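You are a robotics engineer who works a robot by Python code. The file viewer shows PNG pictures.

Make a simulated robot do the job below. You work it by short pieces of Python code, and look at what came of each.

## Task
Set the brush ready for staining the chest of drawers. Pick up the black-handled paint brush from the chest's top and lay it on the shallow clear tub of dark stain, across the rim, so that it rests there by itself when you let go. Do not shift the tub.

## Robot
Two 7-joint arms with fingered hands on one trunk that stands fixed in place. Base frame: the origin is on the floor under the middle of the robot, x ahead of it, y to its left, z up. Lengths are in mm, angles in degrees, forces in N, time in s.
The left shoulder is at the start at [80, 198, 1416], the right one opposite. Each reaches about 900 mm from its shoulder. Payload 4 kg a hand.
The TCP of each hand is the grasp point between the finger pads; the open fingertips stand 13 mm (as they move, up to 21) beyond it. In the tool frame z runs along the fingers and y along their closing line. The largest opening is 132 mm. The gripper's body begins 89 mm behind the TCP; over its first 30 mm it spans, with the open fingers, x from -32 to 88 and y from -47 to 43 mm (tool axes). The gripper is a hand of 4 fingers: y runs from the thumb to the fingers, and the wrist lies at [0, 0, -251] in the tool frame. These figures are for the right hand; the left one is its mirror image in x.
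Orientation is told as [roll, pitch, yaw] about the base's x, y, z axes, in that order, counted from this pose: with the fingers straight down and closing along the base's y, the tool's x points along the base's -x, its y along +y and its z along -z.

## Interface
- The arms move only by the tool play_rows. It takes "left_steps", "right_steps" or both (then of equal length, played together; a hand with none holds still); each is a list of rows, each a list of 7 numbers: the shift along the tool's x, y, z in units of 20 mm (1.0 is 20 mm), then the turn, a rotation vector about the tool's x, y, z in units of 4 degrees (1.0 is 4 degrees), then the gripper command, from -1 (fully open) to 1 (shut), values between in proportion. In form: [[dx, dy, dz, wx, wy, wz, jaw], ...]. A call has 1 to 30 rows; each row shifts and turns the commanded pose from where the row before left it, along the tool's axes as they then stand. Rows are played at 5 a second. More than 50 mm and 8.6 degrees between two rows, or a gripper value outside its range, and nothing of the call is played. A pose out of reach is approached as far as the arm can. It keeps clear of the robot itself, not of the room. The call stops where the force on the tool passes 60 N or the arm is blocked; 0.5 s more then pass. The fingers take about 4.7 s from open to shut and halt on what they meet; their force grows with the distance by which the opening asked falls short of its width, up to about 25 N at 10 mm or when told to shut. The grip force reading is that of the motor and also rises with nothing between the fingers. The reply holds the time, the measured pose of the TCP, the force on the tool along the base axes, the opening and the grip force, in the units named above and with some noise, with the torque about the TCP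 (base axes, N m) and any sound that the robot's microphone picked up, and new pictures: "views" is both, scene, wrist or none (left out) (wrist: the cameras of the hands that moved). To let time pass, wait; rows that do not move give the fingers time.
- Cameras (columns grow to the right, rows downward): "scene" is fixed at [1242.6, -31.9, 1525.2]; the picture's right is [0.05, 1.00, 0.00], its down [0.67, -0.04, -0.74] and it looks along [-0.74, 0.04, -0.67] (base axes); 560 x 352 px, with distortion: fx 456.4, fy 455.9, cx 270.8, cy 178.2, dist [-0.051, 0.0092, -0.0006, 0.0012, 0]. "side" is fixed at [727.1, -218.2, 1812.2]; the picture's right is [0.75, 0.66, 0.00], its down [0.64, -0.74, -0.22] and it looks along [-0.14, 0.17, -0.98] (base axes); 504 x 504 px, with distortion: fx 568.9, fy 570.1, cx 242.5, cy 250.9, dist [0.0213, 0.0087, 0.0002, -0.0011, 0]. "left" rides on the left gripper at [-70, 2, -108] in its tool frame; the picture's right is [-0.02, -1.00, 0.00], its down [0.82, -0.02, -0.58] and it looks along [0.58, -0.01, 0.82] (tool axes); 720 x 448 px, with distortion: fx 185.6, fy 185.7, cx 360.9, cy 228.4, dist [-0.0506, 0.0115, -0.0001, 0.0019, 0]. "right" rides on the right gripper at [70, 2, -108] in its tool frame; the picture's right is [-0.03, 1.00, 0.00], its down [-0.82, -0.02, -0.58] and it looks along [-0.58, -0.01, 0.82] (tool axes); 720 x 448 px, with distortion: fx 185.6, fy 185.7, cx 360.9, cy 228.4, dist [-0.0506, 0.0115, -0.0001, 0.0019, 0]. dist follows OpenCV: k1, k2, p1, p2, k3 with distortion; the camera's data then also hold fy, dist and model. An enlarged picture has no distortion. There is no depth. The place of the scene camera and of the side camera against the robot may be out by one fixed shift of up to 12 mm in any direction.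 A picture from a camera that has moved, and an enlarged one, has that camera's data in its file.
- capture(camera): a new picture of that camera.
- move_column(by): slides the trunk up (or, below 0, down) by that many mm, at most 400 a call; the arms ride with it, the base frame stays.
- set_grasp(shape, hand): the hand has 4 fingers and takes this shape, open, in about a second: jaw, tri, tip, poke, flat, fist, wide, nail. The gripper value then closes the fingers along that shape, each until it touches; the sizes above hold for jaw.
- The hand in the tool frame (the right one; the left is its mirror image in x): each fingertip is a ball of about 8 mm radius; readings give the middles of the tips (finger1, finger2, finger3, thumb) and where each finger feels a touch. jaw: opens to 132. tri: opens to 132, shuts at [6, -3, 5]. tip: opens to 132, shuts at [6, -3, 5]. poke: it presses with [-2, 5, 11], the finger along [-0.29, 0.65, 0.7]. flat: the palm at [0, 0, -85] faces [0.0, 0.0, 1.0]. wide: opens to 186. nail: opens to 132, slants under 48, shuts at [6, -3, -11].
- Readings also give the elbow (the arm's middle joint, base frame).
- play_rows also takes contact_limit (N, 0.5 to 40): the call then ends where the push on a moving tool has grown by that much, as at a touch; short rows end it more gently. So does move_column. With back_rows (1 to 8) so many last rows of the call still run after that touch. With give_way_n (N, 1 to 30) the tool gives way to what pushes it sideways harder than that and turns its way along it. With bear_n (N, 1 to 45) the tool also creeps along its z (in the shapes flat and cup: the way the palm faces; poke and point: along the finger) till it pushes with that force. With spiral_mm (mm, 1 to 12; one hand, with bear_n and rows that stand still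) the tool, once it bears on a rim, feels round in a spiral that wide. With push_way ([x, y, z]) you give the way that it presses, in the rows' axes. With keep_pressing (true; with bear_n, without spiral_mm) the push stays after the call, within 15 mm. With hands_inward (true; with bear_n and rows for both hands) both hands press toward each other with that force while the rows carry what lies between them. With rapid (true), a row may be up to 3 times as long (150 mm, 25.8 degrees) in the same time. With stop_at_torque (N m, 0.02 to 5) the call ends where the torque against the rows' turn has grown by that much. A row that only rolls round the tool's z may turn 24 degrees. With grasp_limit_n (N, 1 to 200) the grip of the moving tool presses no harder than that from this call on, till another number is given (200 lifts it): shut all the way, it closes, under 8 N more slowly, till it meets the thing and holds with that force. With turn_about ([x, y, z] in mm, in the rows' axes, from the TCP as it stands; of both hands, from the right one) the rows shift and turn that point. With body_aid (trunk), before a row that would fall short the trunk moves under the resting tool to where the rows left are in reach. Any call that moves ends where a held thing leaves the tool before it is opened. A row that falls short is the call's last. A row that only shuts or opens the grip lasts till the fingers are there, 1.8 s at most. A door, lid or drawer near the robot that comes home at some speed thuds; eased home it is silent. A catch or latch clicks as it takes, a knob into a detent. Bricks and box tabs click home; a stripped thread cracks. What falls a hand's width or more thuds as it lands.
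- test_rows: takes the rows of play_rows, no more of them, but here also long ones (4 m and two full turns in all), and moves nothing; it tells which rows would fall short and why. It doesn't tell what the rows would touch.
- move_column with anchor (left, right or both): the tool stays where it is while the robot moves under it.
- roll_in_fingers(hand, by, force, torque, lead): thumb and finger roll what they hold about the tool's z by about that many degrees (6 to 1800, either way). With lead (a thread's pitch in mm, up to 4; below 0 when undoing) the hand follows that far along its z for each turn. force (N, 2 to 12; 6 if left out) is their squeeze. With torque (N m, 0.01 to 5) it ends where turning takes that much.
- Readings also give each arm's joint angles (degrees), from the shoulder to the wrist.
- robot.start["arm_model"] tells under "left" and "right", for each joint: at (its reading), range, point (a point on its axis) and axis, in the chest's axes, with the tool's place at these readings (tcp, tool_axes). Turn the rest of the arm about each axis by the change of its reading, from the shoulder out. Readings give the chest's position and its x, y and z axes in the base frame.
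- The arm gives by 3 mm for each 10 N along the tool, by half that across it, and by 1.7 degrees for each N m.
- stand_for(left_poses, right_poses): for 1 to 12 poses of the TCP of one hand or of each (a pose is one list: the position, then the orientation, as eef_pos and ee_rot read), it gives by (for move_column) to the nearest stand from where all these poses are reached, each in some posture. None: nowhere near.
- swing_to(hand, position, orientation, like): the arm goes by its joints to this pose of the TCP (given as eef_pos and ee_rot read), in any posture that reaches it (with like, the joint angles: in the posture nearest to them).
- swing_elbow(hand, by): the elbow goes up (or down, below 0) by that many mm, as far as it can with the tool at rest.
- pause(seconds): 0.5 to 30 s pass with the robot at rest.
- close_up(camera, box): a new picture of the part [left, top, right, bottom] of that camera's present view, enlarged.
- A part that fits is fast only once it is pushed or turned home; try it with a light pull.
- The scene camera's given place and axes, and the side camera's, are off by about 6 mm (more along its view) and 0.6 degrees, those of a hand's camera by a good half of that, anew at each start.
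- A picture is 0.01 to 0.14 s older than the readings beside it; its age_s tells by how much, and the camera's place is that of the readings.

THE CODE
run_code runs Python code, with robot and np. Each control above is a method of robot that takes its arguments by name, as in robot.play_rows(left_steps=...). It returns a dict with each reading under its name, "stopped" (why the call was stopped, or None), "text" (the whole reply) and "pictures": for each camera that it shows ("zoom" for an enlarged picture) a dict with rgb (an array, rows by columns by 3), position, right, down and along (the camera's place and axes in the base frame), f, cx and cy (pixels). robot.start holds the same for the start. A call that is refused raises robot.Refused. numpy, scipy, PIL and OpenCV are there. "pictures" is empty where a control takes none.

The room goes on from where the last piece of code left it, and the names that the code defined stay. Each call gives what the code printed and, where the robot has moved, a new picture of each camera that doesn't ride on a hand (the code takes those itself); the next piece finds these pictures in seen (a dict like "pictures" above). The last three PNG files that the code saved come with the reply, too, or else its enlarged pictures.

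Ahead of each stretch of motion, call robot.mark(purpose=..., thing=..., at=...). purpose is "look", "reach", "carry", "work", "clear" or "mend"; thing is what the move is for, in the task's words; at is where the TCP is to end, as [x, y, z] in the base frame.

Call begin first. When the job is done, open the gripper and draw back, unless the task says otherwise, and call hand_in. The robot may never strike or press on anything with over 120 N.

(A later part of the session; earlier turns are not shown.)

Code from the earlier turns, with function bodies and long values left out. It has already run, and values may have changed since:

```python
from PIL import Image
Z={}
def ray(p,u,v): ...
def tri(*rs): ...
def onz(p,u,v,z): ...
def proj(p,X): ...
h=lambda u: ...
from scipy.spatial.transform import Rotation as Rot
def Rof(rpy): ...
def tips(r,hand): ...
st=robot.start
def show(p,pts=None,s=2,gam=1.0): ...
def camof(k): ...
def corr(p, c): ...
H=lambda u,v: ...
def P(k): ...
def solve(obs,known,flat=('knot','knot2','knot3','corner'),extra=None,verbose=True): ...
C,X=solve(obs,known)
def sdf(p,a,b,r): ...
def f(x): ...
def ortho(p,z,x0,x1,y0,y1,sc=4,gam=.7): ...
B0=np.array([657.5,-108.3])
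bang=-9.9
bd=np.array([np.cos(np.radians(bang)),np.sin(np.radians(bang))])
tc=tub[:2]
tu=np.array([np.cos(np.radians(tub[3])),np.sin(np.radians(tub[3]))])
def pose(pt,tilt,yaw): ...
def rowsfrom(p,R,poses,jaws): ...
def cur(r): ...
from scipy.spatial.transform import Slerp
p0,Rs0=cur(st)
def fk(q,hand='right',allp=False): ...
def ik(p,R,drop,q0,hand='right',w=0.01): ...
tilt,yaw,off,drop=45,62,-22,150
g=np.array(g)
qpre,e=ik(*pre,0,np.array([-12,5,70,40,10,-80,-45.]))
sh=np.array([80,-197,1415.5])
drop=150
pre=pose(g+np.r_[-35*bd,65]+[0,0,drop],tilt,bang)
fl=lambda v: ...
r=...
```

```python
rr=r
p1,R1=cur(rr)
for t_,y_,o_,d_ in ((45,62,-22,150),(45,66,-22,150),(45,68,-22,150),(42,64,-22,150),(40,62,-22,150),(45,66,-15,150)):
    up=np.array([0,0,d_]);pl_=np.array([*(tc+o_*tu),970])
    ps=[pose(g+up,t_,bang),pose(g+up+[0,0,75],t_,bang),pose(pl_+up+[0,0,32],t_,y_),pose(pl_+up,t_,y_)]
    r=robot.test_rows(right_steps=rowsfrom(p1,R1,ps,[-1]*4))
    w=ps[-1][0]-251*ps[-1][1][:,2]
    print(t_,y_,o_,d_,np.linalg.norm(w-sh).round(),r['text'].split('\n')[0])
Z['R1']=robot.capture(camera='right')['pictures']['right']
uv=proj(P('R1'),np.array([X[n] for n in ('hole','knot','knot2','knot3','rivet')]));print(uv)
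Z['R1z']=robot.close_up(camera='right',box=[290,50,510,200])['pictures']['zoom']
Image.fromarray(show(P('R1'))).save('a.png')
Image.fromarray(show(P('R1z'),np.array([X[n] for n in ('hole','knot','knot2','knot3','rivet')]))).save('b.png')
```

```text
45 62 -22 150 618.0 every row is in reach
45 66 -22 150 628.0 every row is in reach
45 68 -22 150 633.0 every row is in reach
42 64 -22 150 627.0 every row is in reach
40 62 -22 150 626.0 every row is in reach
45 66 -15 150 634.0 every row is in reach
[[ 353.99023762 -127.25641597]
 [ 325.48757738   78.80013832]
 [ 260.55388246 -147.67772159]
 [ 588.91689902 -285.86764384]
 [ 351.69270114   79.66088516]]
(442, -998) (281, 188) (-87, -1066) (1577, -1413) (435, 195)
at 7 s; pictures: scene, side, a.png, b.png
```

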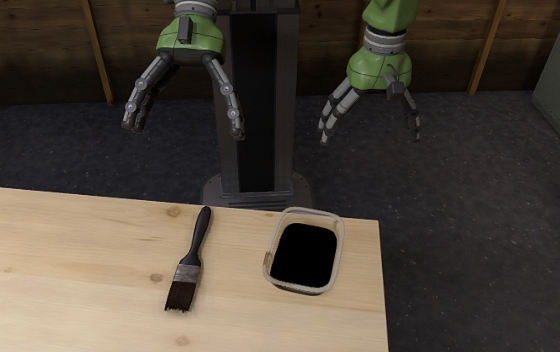

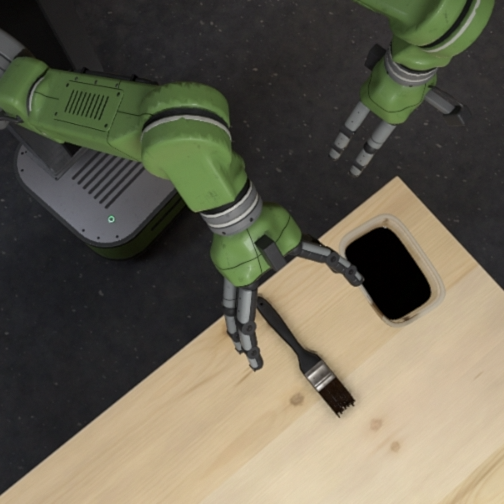

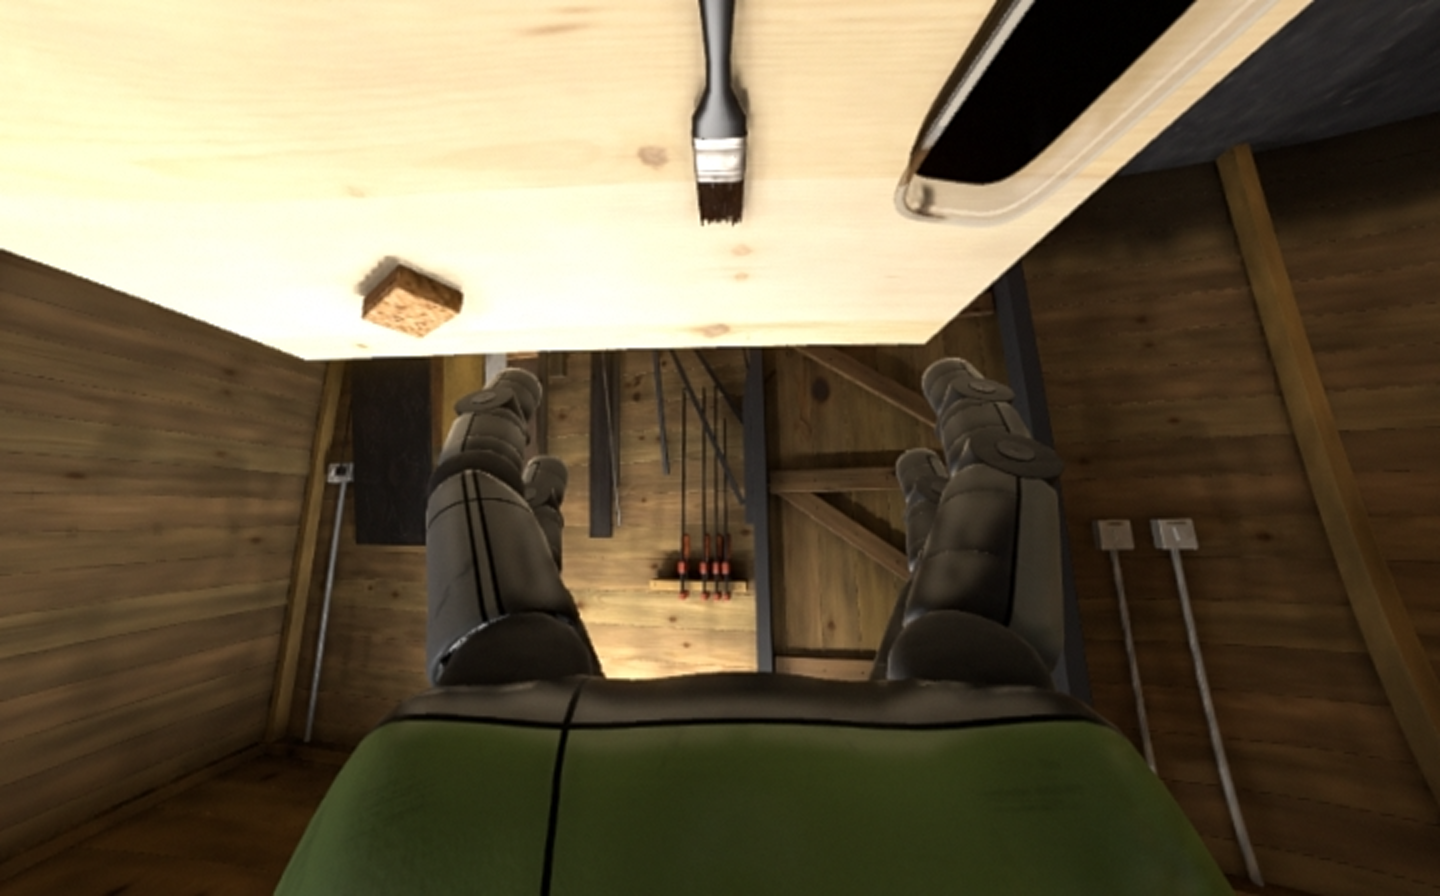

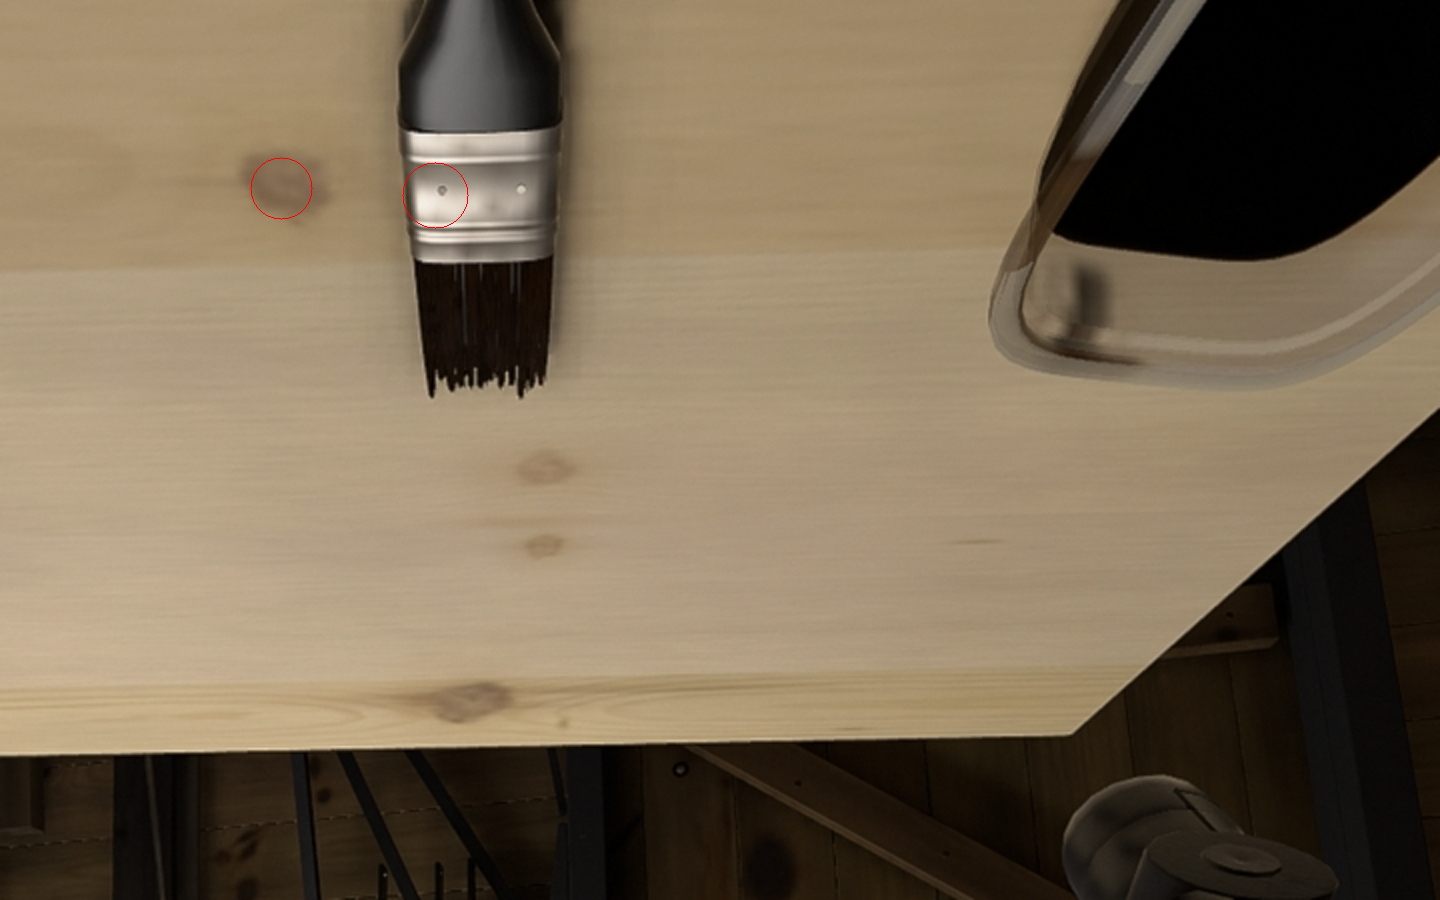

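```python
def brief(r):
    print('stopped:',r['stopped'])
    print('\n'.join(l for l in r['text'].split('\n') if not l.startswith(('left_','chest axes','trunk')) or l.startswith('left_eef')))
    print('tips',tips(r,'right').round(1).tolist())
def line(a,b,n,ease=True):
    sl=Slerp([0,1],Rot.from_matrix([a[1],b[1]]));out=[]
    for i in range(1,n+1):
        s=i/n
        if ease: s=s*s*(3-2*s)
        out.append((a[0]+(b[0]-a[0])*s,sl(s).as_matrix()))
    return out
J=lambda w:1-2*w/132
robot.mark(purpose='reach',thing='black-handled paint brush',at=fl(pose(g,tilt,bang)[0]))
rr=robot.move_column(by=-150,anchor='left');brief(rr)
if rr['stopped'] is None:
    tilt=43
    a=cur(rr);b=pose(g+np.r_[-10*bd,22],tilt,bang);n=14
    rr=robot.play_rows(right_steps=rowsfrom(*a,line(a,b,n),np.linspace(-1,J(40),n+1)[1:]));brief(rr)
    Z['R2']=robot.capture(camera='right')['pictures']['right']
    Z['R2z']=robot.close_up(camera='right',box=[240,90,480,260])['pictures']['zoom']
    Image.fromarray(show(P('R2'))).save('a.png')
    Image.fromarray(show(P('R2z'),np.vstack([X['knot'],X['rivet'],tips(rr,'right')]),gam=.7)).save('b.png')
```

```text
stopped: None
t: 11.0
left_eef_pos: [639.5, 171.5, 1077.8]
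right_eef_pos: [719.6, -116.1, 1066.8]
right_ee_rot: [-0.1, -45.0, -9.6]
right_ft_force: [0.2, -0.8, 0.0]
right_torque: [-0.03, -0.01, -0.04]
right_grip_width: 131.9
right_finger_force: 0.2
right_shape: tip
right_fingertips: [[17.6, 74.4, 5.2], [-17.9, 73.5, 5.5], [-18.2, -73.8, 4.8], [18.6, -74.2, 4.9]]
right_joint angles: [-13.5, 10.9, 47.7, 62.0, 11.5, -93.8, -41.6]
right_elbow: [269.2, -152.3, 1122.4]
right hand out of reach, approached as far as the arm can: row 1
chest position: [4.4, 0.8, 1343.5]
tips [[723.5, -41.3, 1050.6], [748.3, -46.4, 1075.5], [723.2, -191.6, 1076.4], [697.6, -187.6, 1050.3]]
stopped: None
t: 14.3
left_eef_pos: [639.5, 171.4, 1077.7]
right_eef_pos: [746.5, -121.0, 961.0]
right_ee_rot: [0.1, -42.8, -9.8]
right_ft_force: [0.2, 0.3, 0.0]
right_torque: [-0.04, -0.01, 0.03]
right_grip_width: 39.6
right_finger_force: 0.2
right_shape: tip
right_fingertips: [[18.1, 27.3, 4.5], [-18.8, 27.0, 4.9], [-17.6, -27.5, 5.2], [17.7, -26.0, 5.3]]
right_joint angles: [-12.1, 16.2, 35.3, 52.8, 4.9, -75.8, -45.0]
right_elbow: [273.3, -157.2, 1105.3]
right joints allow a turn about the tool's z of: [210.0, -120.0]
chest position: [4.5, 0.8, 1343.5]
tips [[741.0, -92.3, 945.4], [767.9, -97.3, 970.2], [758.1, -150.9, 969.1], [732.9, -145.0, 945.1]]
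(506, 591) (682, 633) (952, 551) (923, 773) (568, 771) (546, 559)
at 14 s; pictures: scene, side, a.png, b.png
```

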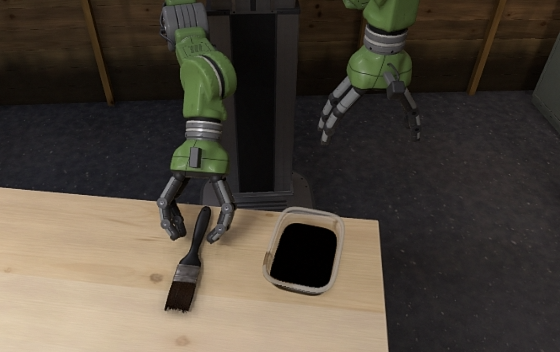

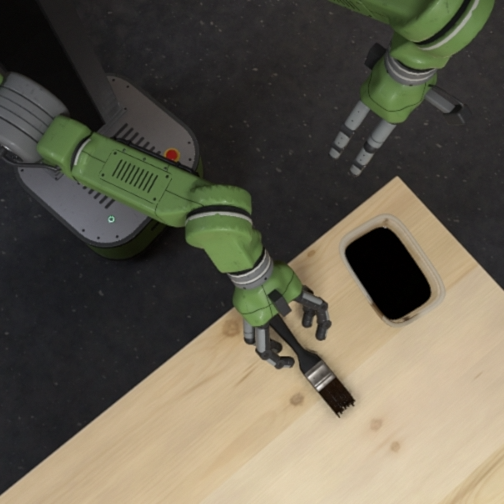

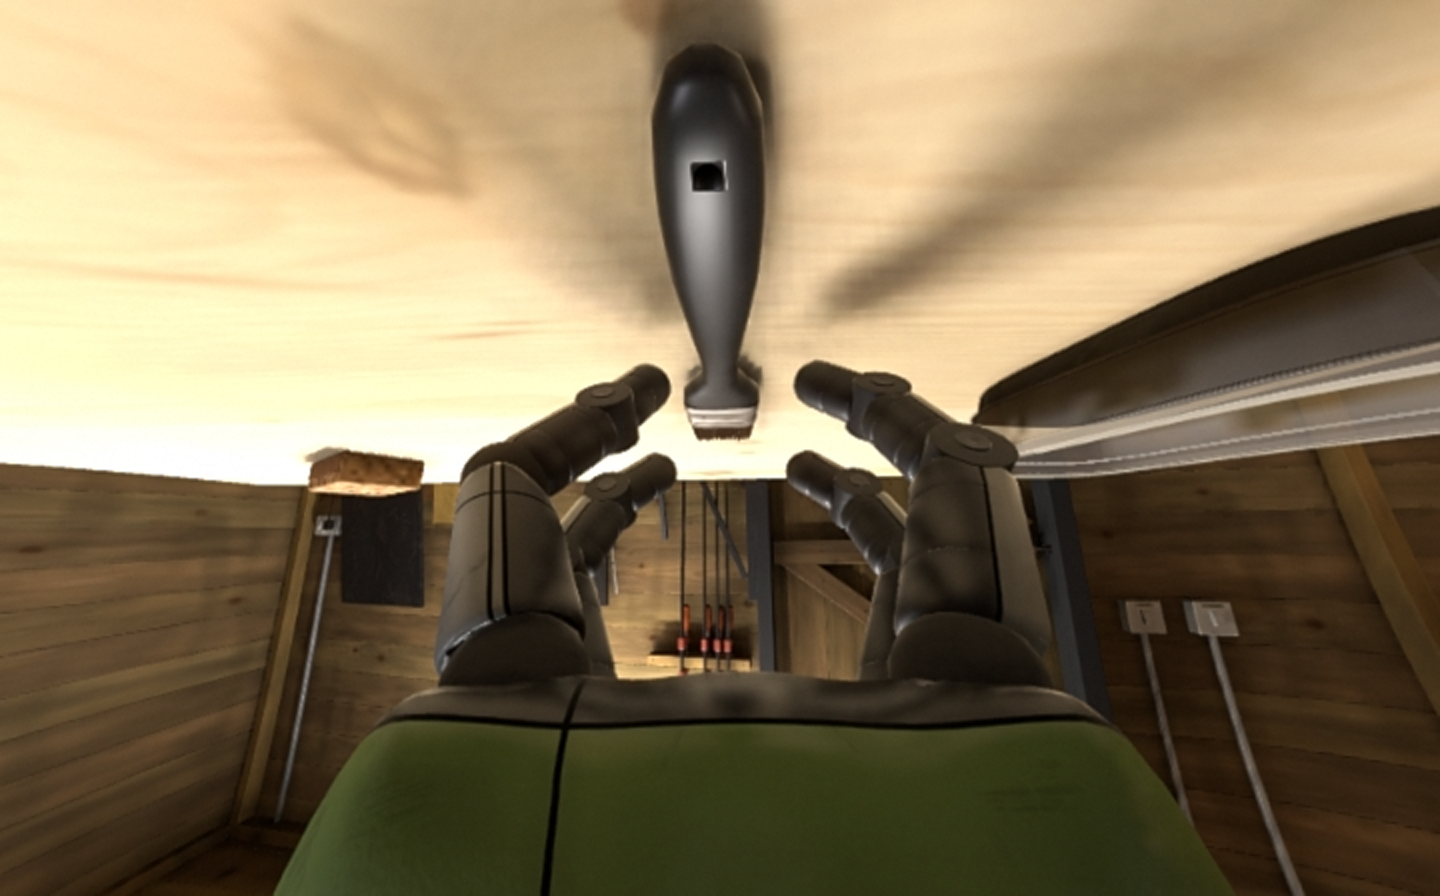

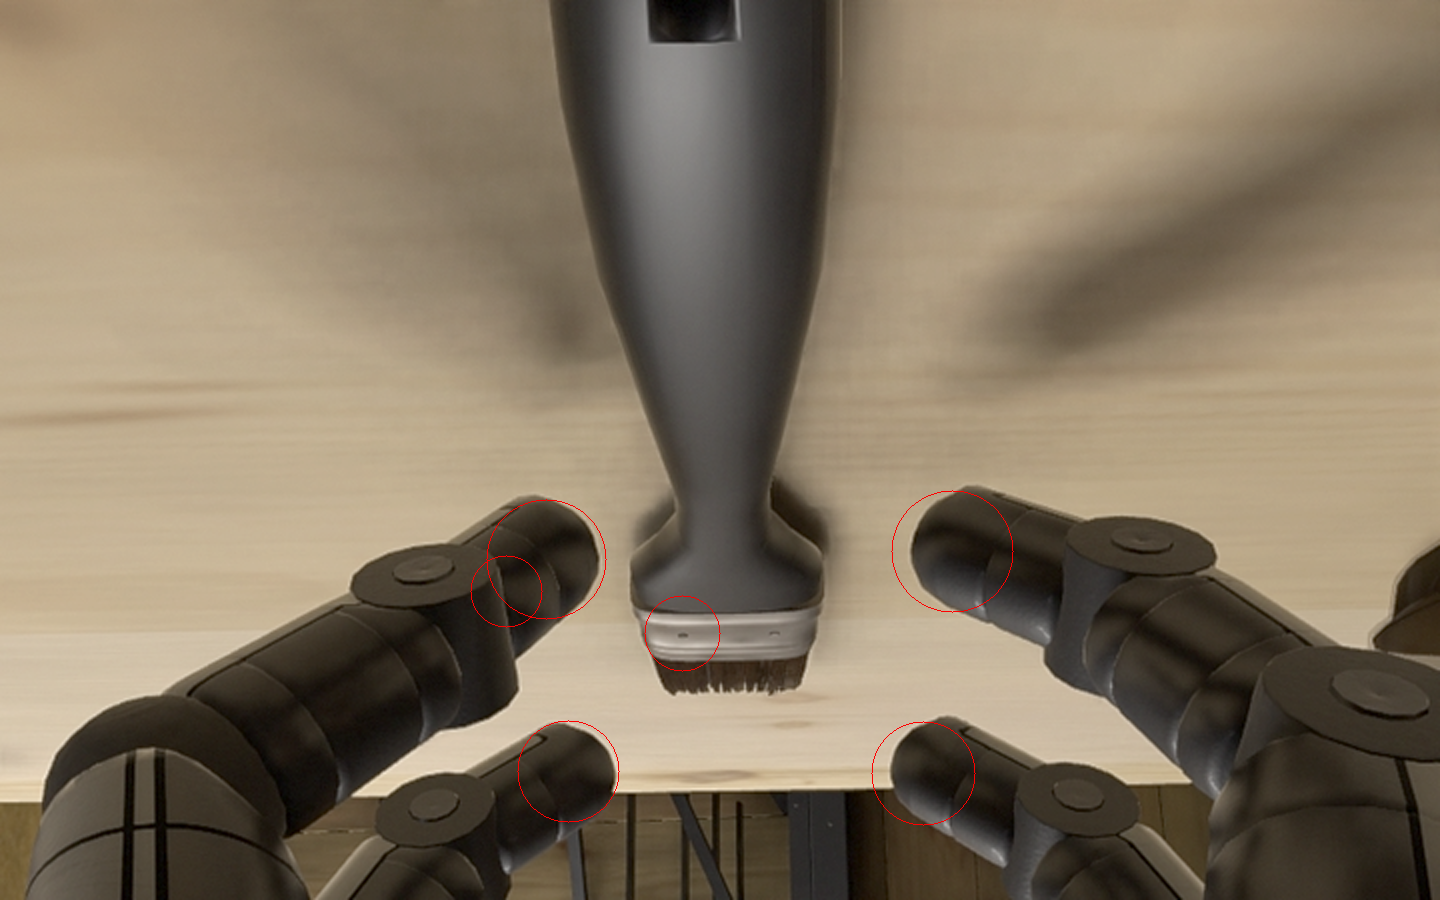

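```python
pin=np.array([18,0.6,5.])
g=np.array([*(B0+103*bd+[0,-0.3]),928.0])
robot.mark(purpose='reach',thing='black-handled paint brush',at=fl(pose(g,tilt,bang)[0]))
rr=robot.move_column(by=-85,anchor='both');brief(rr)
p1,R1=cur(rr)
for y_,o_ in ((60,-22),(62,-22),(64,-22),(66,-22),(68,-25)):
    pl_=np.array([*(tc+o_*tu),970])
    ps=[pose(g,tilt,bang),pose(g+[0,0,75],tilt,bang),pose(pl_+[0,0,32],tilt,y_),pose(pl_,tilt,y_)]
    r=robot.test_rows(right_steps=rowsfrom(p1,R1,ps,[J(40)]*4))
    w=ps[-1][0]-251*ps[-1][1][:,2]
    print(y_,o_,np.linalg.norm(w-[81,-197,rr['chest position'][2]]).round(),r['text'].split('\n')[0])
```

```text
stopped: None
t: 17.7
left_eef_pos: [639.1, 171.7, 1078.2]
right_eef_pos: [747.1, -120.4, 961.5]
right_ee_rot: [0.0, -43.0, -9.8]
right_ft_force: [0.1, 0.5, -0.2]
right_torque: [0.03, -0.03, 0.04]
right_grip_width: 40.7
right_finger_force: 0.0
right_shape: tip
right_fingertips: [[18.5, 27.9, 5.9], [-17.7, 28.5, 5.4], [-18.2, -27.3, 4.7], [17.4, -27.7, 5.4]]
right_joint angles: [-12.2, 18.6, 34.6, 59.2, 9.3, -85.6, -43.8]
right_elbow: [286.0, -151.0, 1061.1]
right hand out of reach, approached as far as the arm can: row 1
chest position: [5.5, -0.2, 1294.7]
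tips [[742.5, -91.3, 944.6], [768.3, -95.1, 969.6], [758.7, -150.1, 970.5], [733.5, -146.2, 945.7]]
60 -22 629.0 every row is in reach
62 -22 634.0 every row is in reach
64 -22 638.0 every row is in reach
66 -22 642.0 every row is in reach
68 -25 645.0 every row is in reach
at 18 s; pictures: scene, side
```

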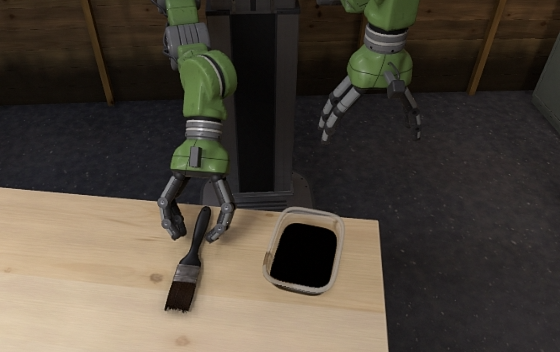

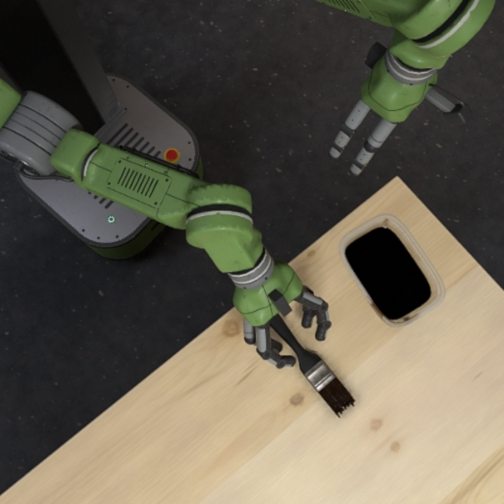

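```python
tilt=46
pin=np.array([18,0.3,5.])
robot.mark(purpose='reach',thing='black-handled paint brush',at=fl(pose(g,tilt,bang)[0]))
a=cur(rr);m=pose(g+[0,0,4],tilt,bang);b=pose(g+[0,0,-1.5],tilt,bang)
ps=line(a,m,5,False)+line(m,b,5,False)
rr=robot.play_rows(right_steps=rowsfrom(*a,ps,[J(30)]*10),contact_limit=2.5);brief(rr)
Z['R3z']=robot.close_up(camera='right',box=[280,140,440,250])['pictures']['zoom']
Z['sc3']=robot.close_up(camera='scene',box=[145,215,245,285])['pictures']['zoom']
Z['si3']=robot.close_up(camera='side',box=[245,300,365,420])['pictures']['zoom']
Image.fromarray(show(P('R3z'),gam=.7)).save('a.png')
Image.fromarray(show(P('sc3'),gam=.7)).save('b.png')
Image.fromarray(show(P('si3'),gam=.7)).save('c.png')
```

```text
stopped: stopped in row 10 (right hand): the force on the tool changed by as much as was asked; the commanded pose now lies on the row's line, as far along as the tool got
t: 20.3
left_eef_pos: [639.1, 171.8, 1078.2]
right_eef_pos: [767.8, -128.1, 946.8]
right_ee_rot: [-0.4, -46.2, -9.5]
right_ft_force: [0.0, -1.6, 0.9]
right_torque: [0.01, -0.01, 0.03]
right_grip_width: 29.7
right_finger_force: 0.1
right_shape: tip
right_fingertips: [[17.8, 22.8, 4.7], [-19.0, 23.3, 4.5], [-17.8, -23.1, 5.2], [19.3, -23.5, 6.3]]
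right_joint angles: [-11.4, 21.3, 30.3, 56.5, 4.6, -76.4, -46.3]
right_elbow: [292.1, -154.8, 1064.1]
right joints allow a turn about the tool's z of: [220.0, -120.0]
chest position: [5.6, -0.2, 1294.7]
stopped in row 10 (right hand): the force on the tool changed by as much as was asked; the commanded pose now lies on the row's line, as far along as the tool got
tips [[762.9, -104.2, 930.6], [787.9, -107.9, 957.3], [779.7, -153.6, 956.2], [755.1, -149.8, 928.6]]
at 20 s; pictures: scene, side, a.png, b.png, c.png
```

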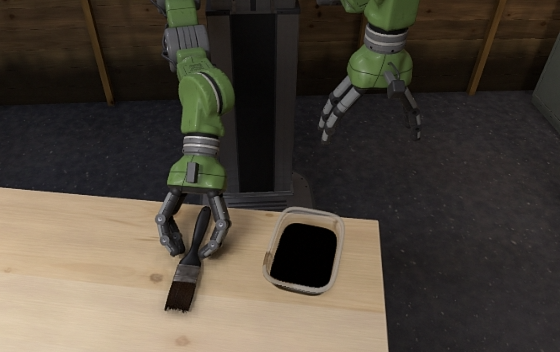

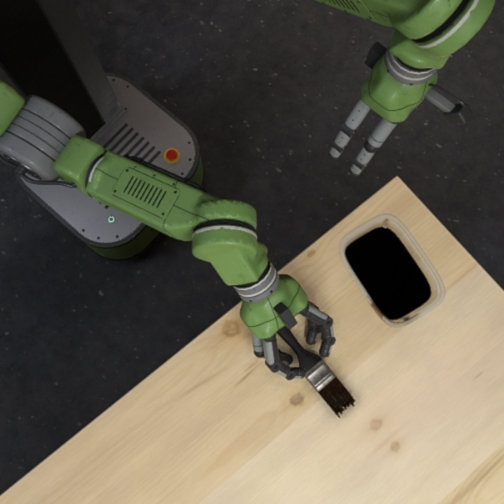

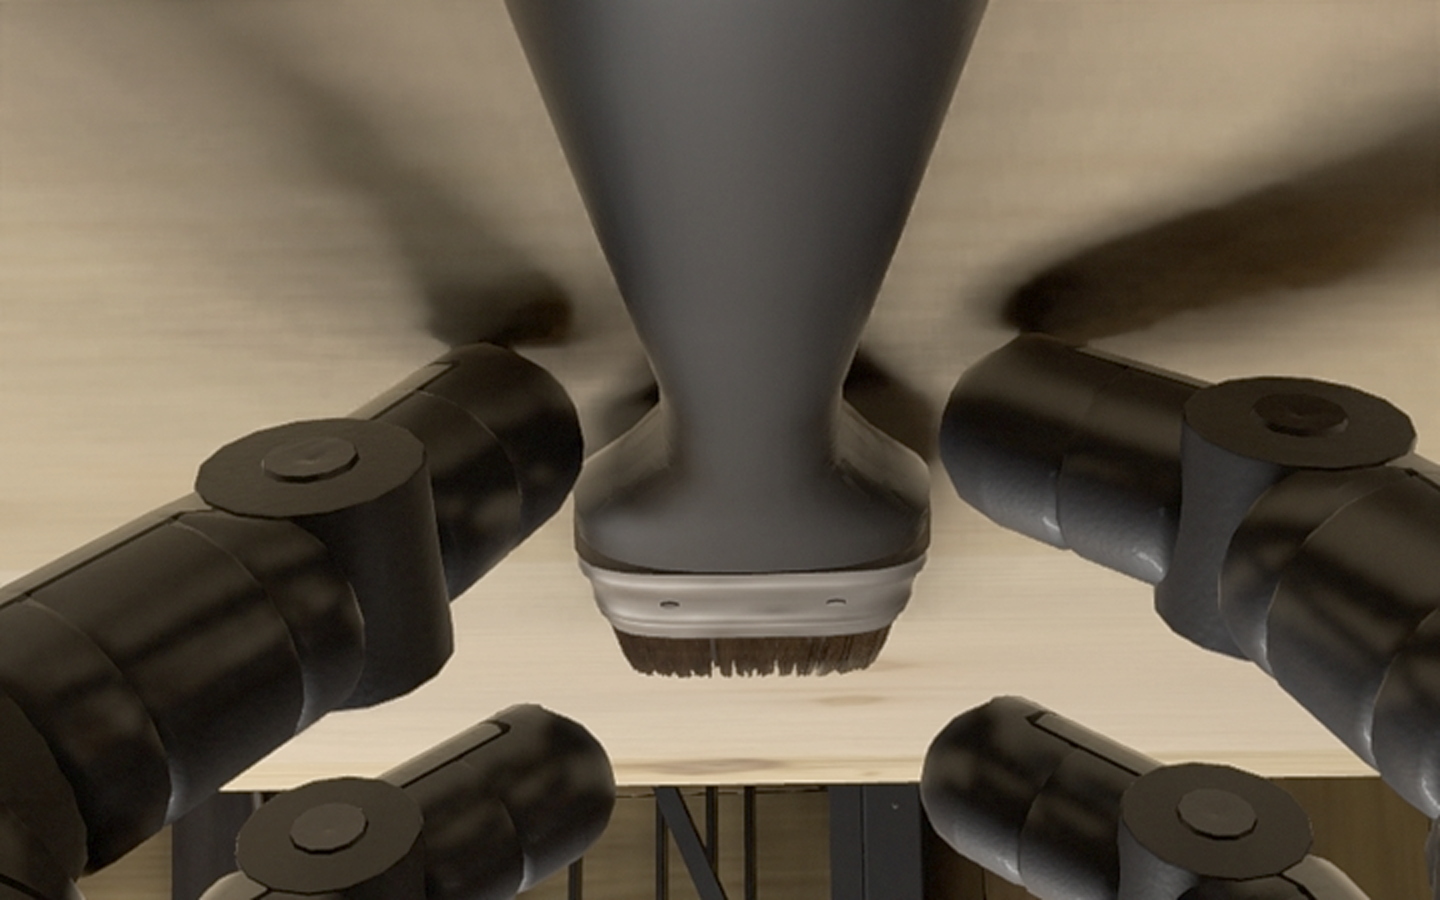

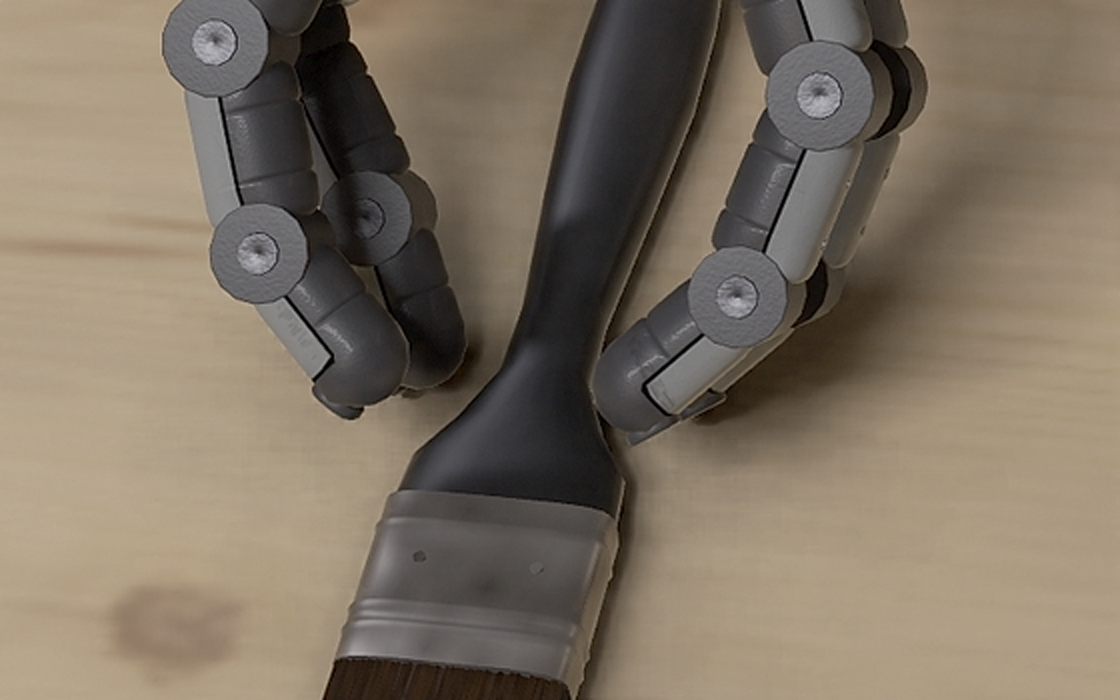

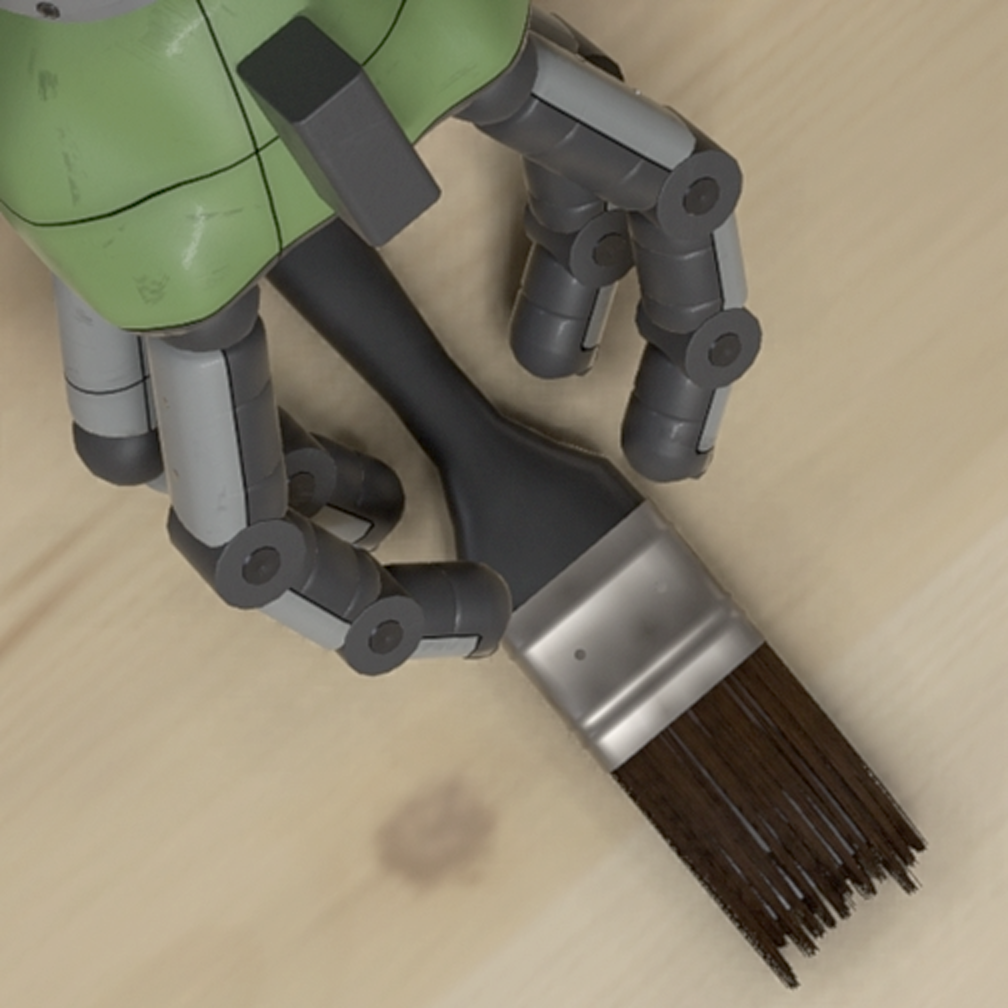

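```python
robot.mark(purpose='reach',thing='black-handled paint brush',at=fl(rr['right_eef_pos']))
rr=robot.play_rows(right_steps=[[0,0,0,0,0,0,1]]*2,grasp_limit_n=16);brief(rr)
rg=rr
Z['R4z']=robot.close_up(camera='right',box=[280,140,440,250])['pictures']['zoom']
Z['R4']=robot.capture(camera='right')['pictures']['right']
Z['si4']=robot.close_up(camera='side',box=[245,300,365,420])['pictures']['zoom']
Image.fromarray(show(P('R4z'),gam=.7)).save('a.png')
Image.fromarray(show(P('R4'))).save('b.png')
Image.fromarray(show(P('si4'),gam=.7)).save('c.png')
```

```text
stopped: None
t: 22.6
left_eef_pos: [638.7, 171.8, 1078.3]
right_eef_pos: [767.1, -128.0, 945.9]
right_ee_rot: [-0.4, -46.2, -9.5]
right_ft_force: [-0.8, -0.8, 2.0]
right_mean force: [0.37, 0.26, 1.46]
right_torque: [0.0, 0.03, -0.01]
right_grip_width: 5.2
right_finger_force: 7.8
right_shape: tip
right_fingertips: [[19.1, 15.0, 5.6], [-17.8, 6.6, 5.2], [-17.8, -5.1, 5.5], [18.2, -11.3, 5.2]]
right_touch: [[20.0, 9.0, 5.3], -, -, [19.1, -5.5, 5.9]]
right_joint angles: [-11.3, 21.0, 30.4, 56.7, 4.7, -76.5, -46.2]
right_elbow: [290.1, -155.8, 1060.8]
right joints allow a turn about the tool's z of: [220.0, -120.0]
chest position: [5.1, -0.1, 1294.7]
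tips [[760.6, -111.7, 928.2], [784.1, -124.2, 955.1], [782.3, -135.8, 955.0], [756.5, -137.7, 929.2]]
at 23 s; pictures: scene, side, a.png, b.png, c.png
```

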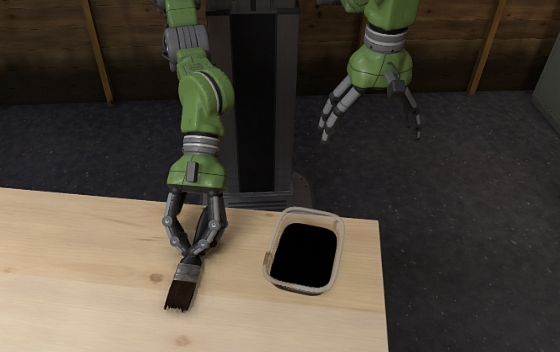

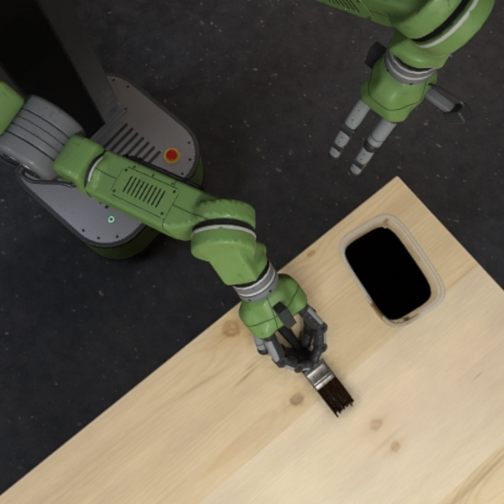

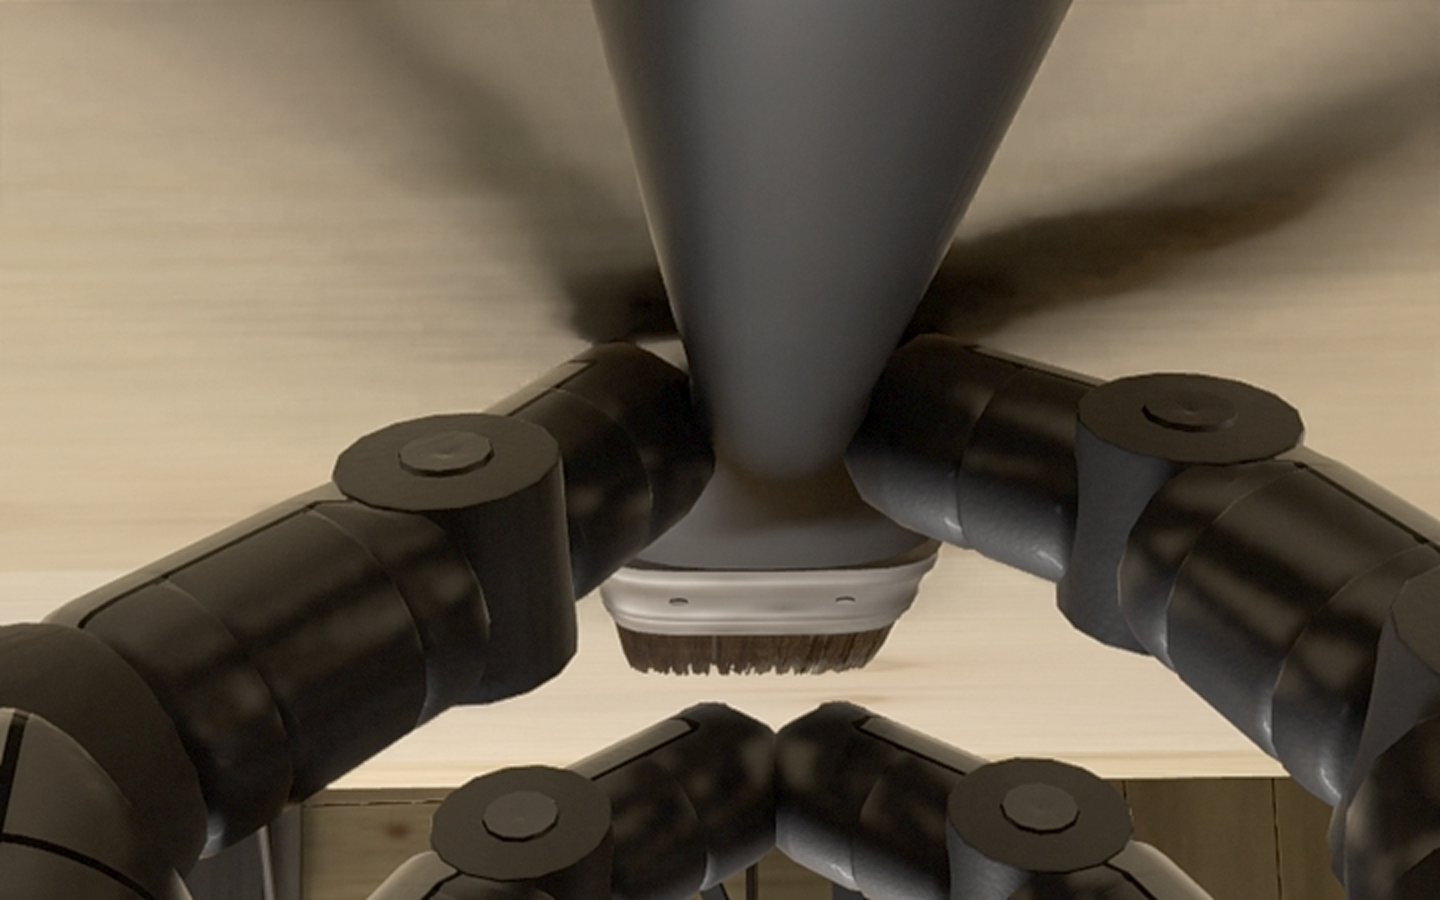

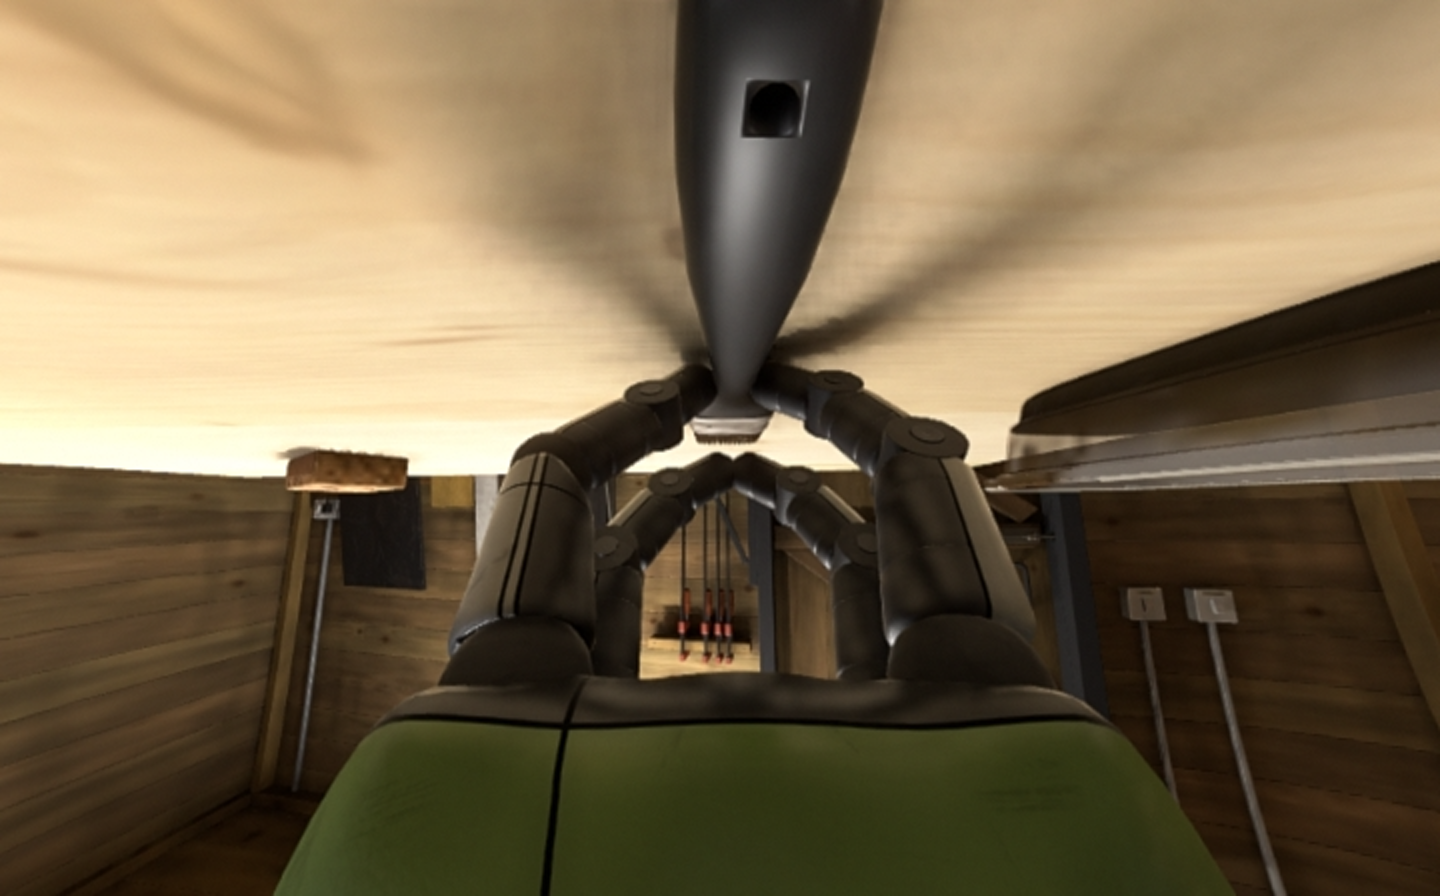

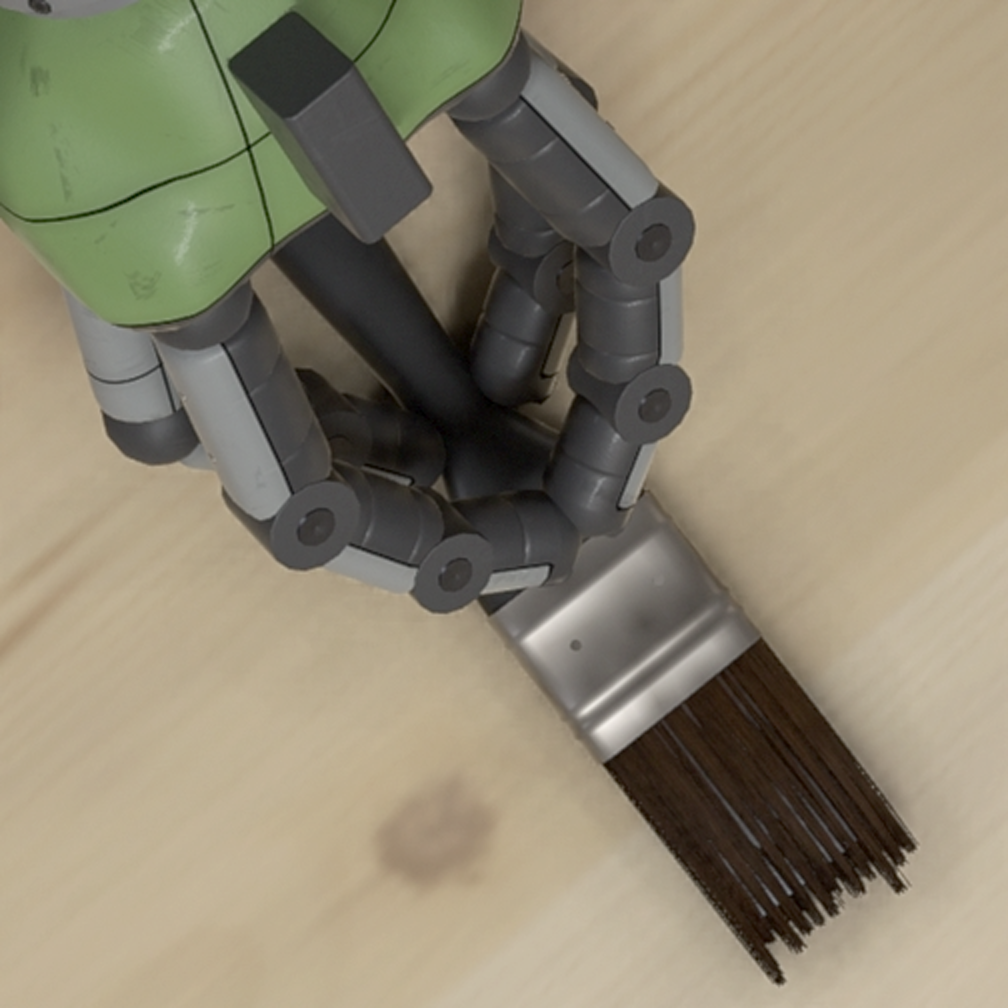

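```python
yaw,off=63,-20
pl=np.array([*(tc+off*tu),972.])
robot.mark(purpose='carry',thing='black-handled paint brush',at=fl(pose(pl,tilt,yaw)[0]))
a=cur(rr);b=(a[0]+[0,0,40],a[1])
rr=robot.play_rows(right_steps=rowsfrom(*a,line(a,b,6),[1]*6));brief(rr)
Z['R5z']=robot.close_up(camera='right',box=[280,140,440,250])['pictures']['zoom']
Z['R5']=robot.capture(camera='right')['pictures']['right']
Z['sc5']=robot.close_up(camera='scene',box=[125,185,255,305])['pictures']['zoom']
Image.fromarray(show(P('R5z'),gam=.7)).save('a.png')
Image.fromarray(show(P('R5'))).save('b.png')
Image.fromarray(show(P('sc5'),gam=.7)).save('c.png')
```

```text
stopped: None
t: 24.1
left_eef_pos: [639.0, 171.7, 1078.3]
right_eef_pos: [766.3, -127.2, 985.7]
right_ee_rot: [-0.4, -46.2, -9.5]
right_ft_force: [0.9, -0.4, -0.3]
right_torque: [-0.01, 0.02, -0.04]
right_grip_width: 6.8
right_finger_force: 7.4
right_shape: tip
right_fingertips: [[18.3, 13.9, 4.8], [-18.2, 7.3, 4.1], [-17.8, -5.1, 5.5], [18.2, -11.3, 5.2]]
right_touch: [[20.5, 9.1, 5.2], -, -, [18.4, -5.4, 4.9]]
right_joint angles: [-11.3, 21.4, 34.3, 57.9, 7.6, -83.0, -45.6]
right_elbow: [295.4, -153.6, 1073.0]
right joints allow a turn about the tool's z of: [210.0, -120.0]
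chest position: [5.6, -0.3, 1294.7]
tips [[759.6, -112.0, 969.1], [782.9, -122.6, 996.0], [781.5, -135.0, 994.8], [755.7, -136.9, 969.0]]
at 24 s; pictures: scene, side, a.png, b.png, c.png
```

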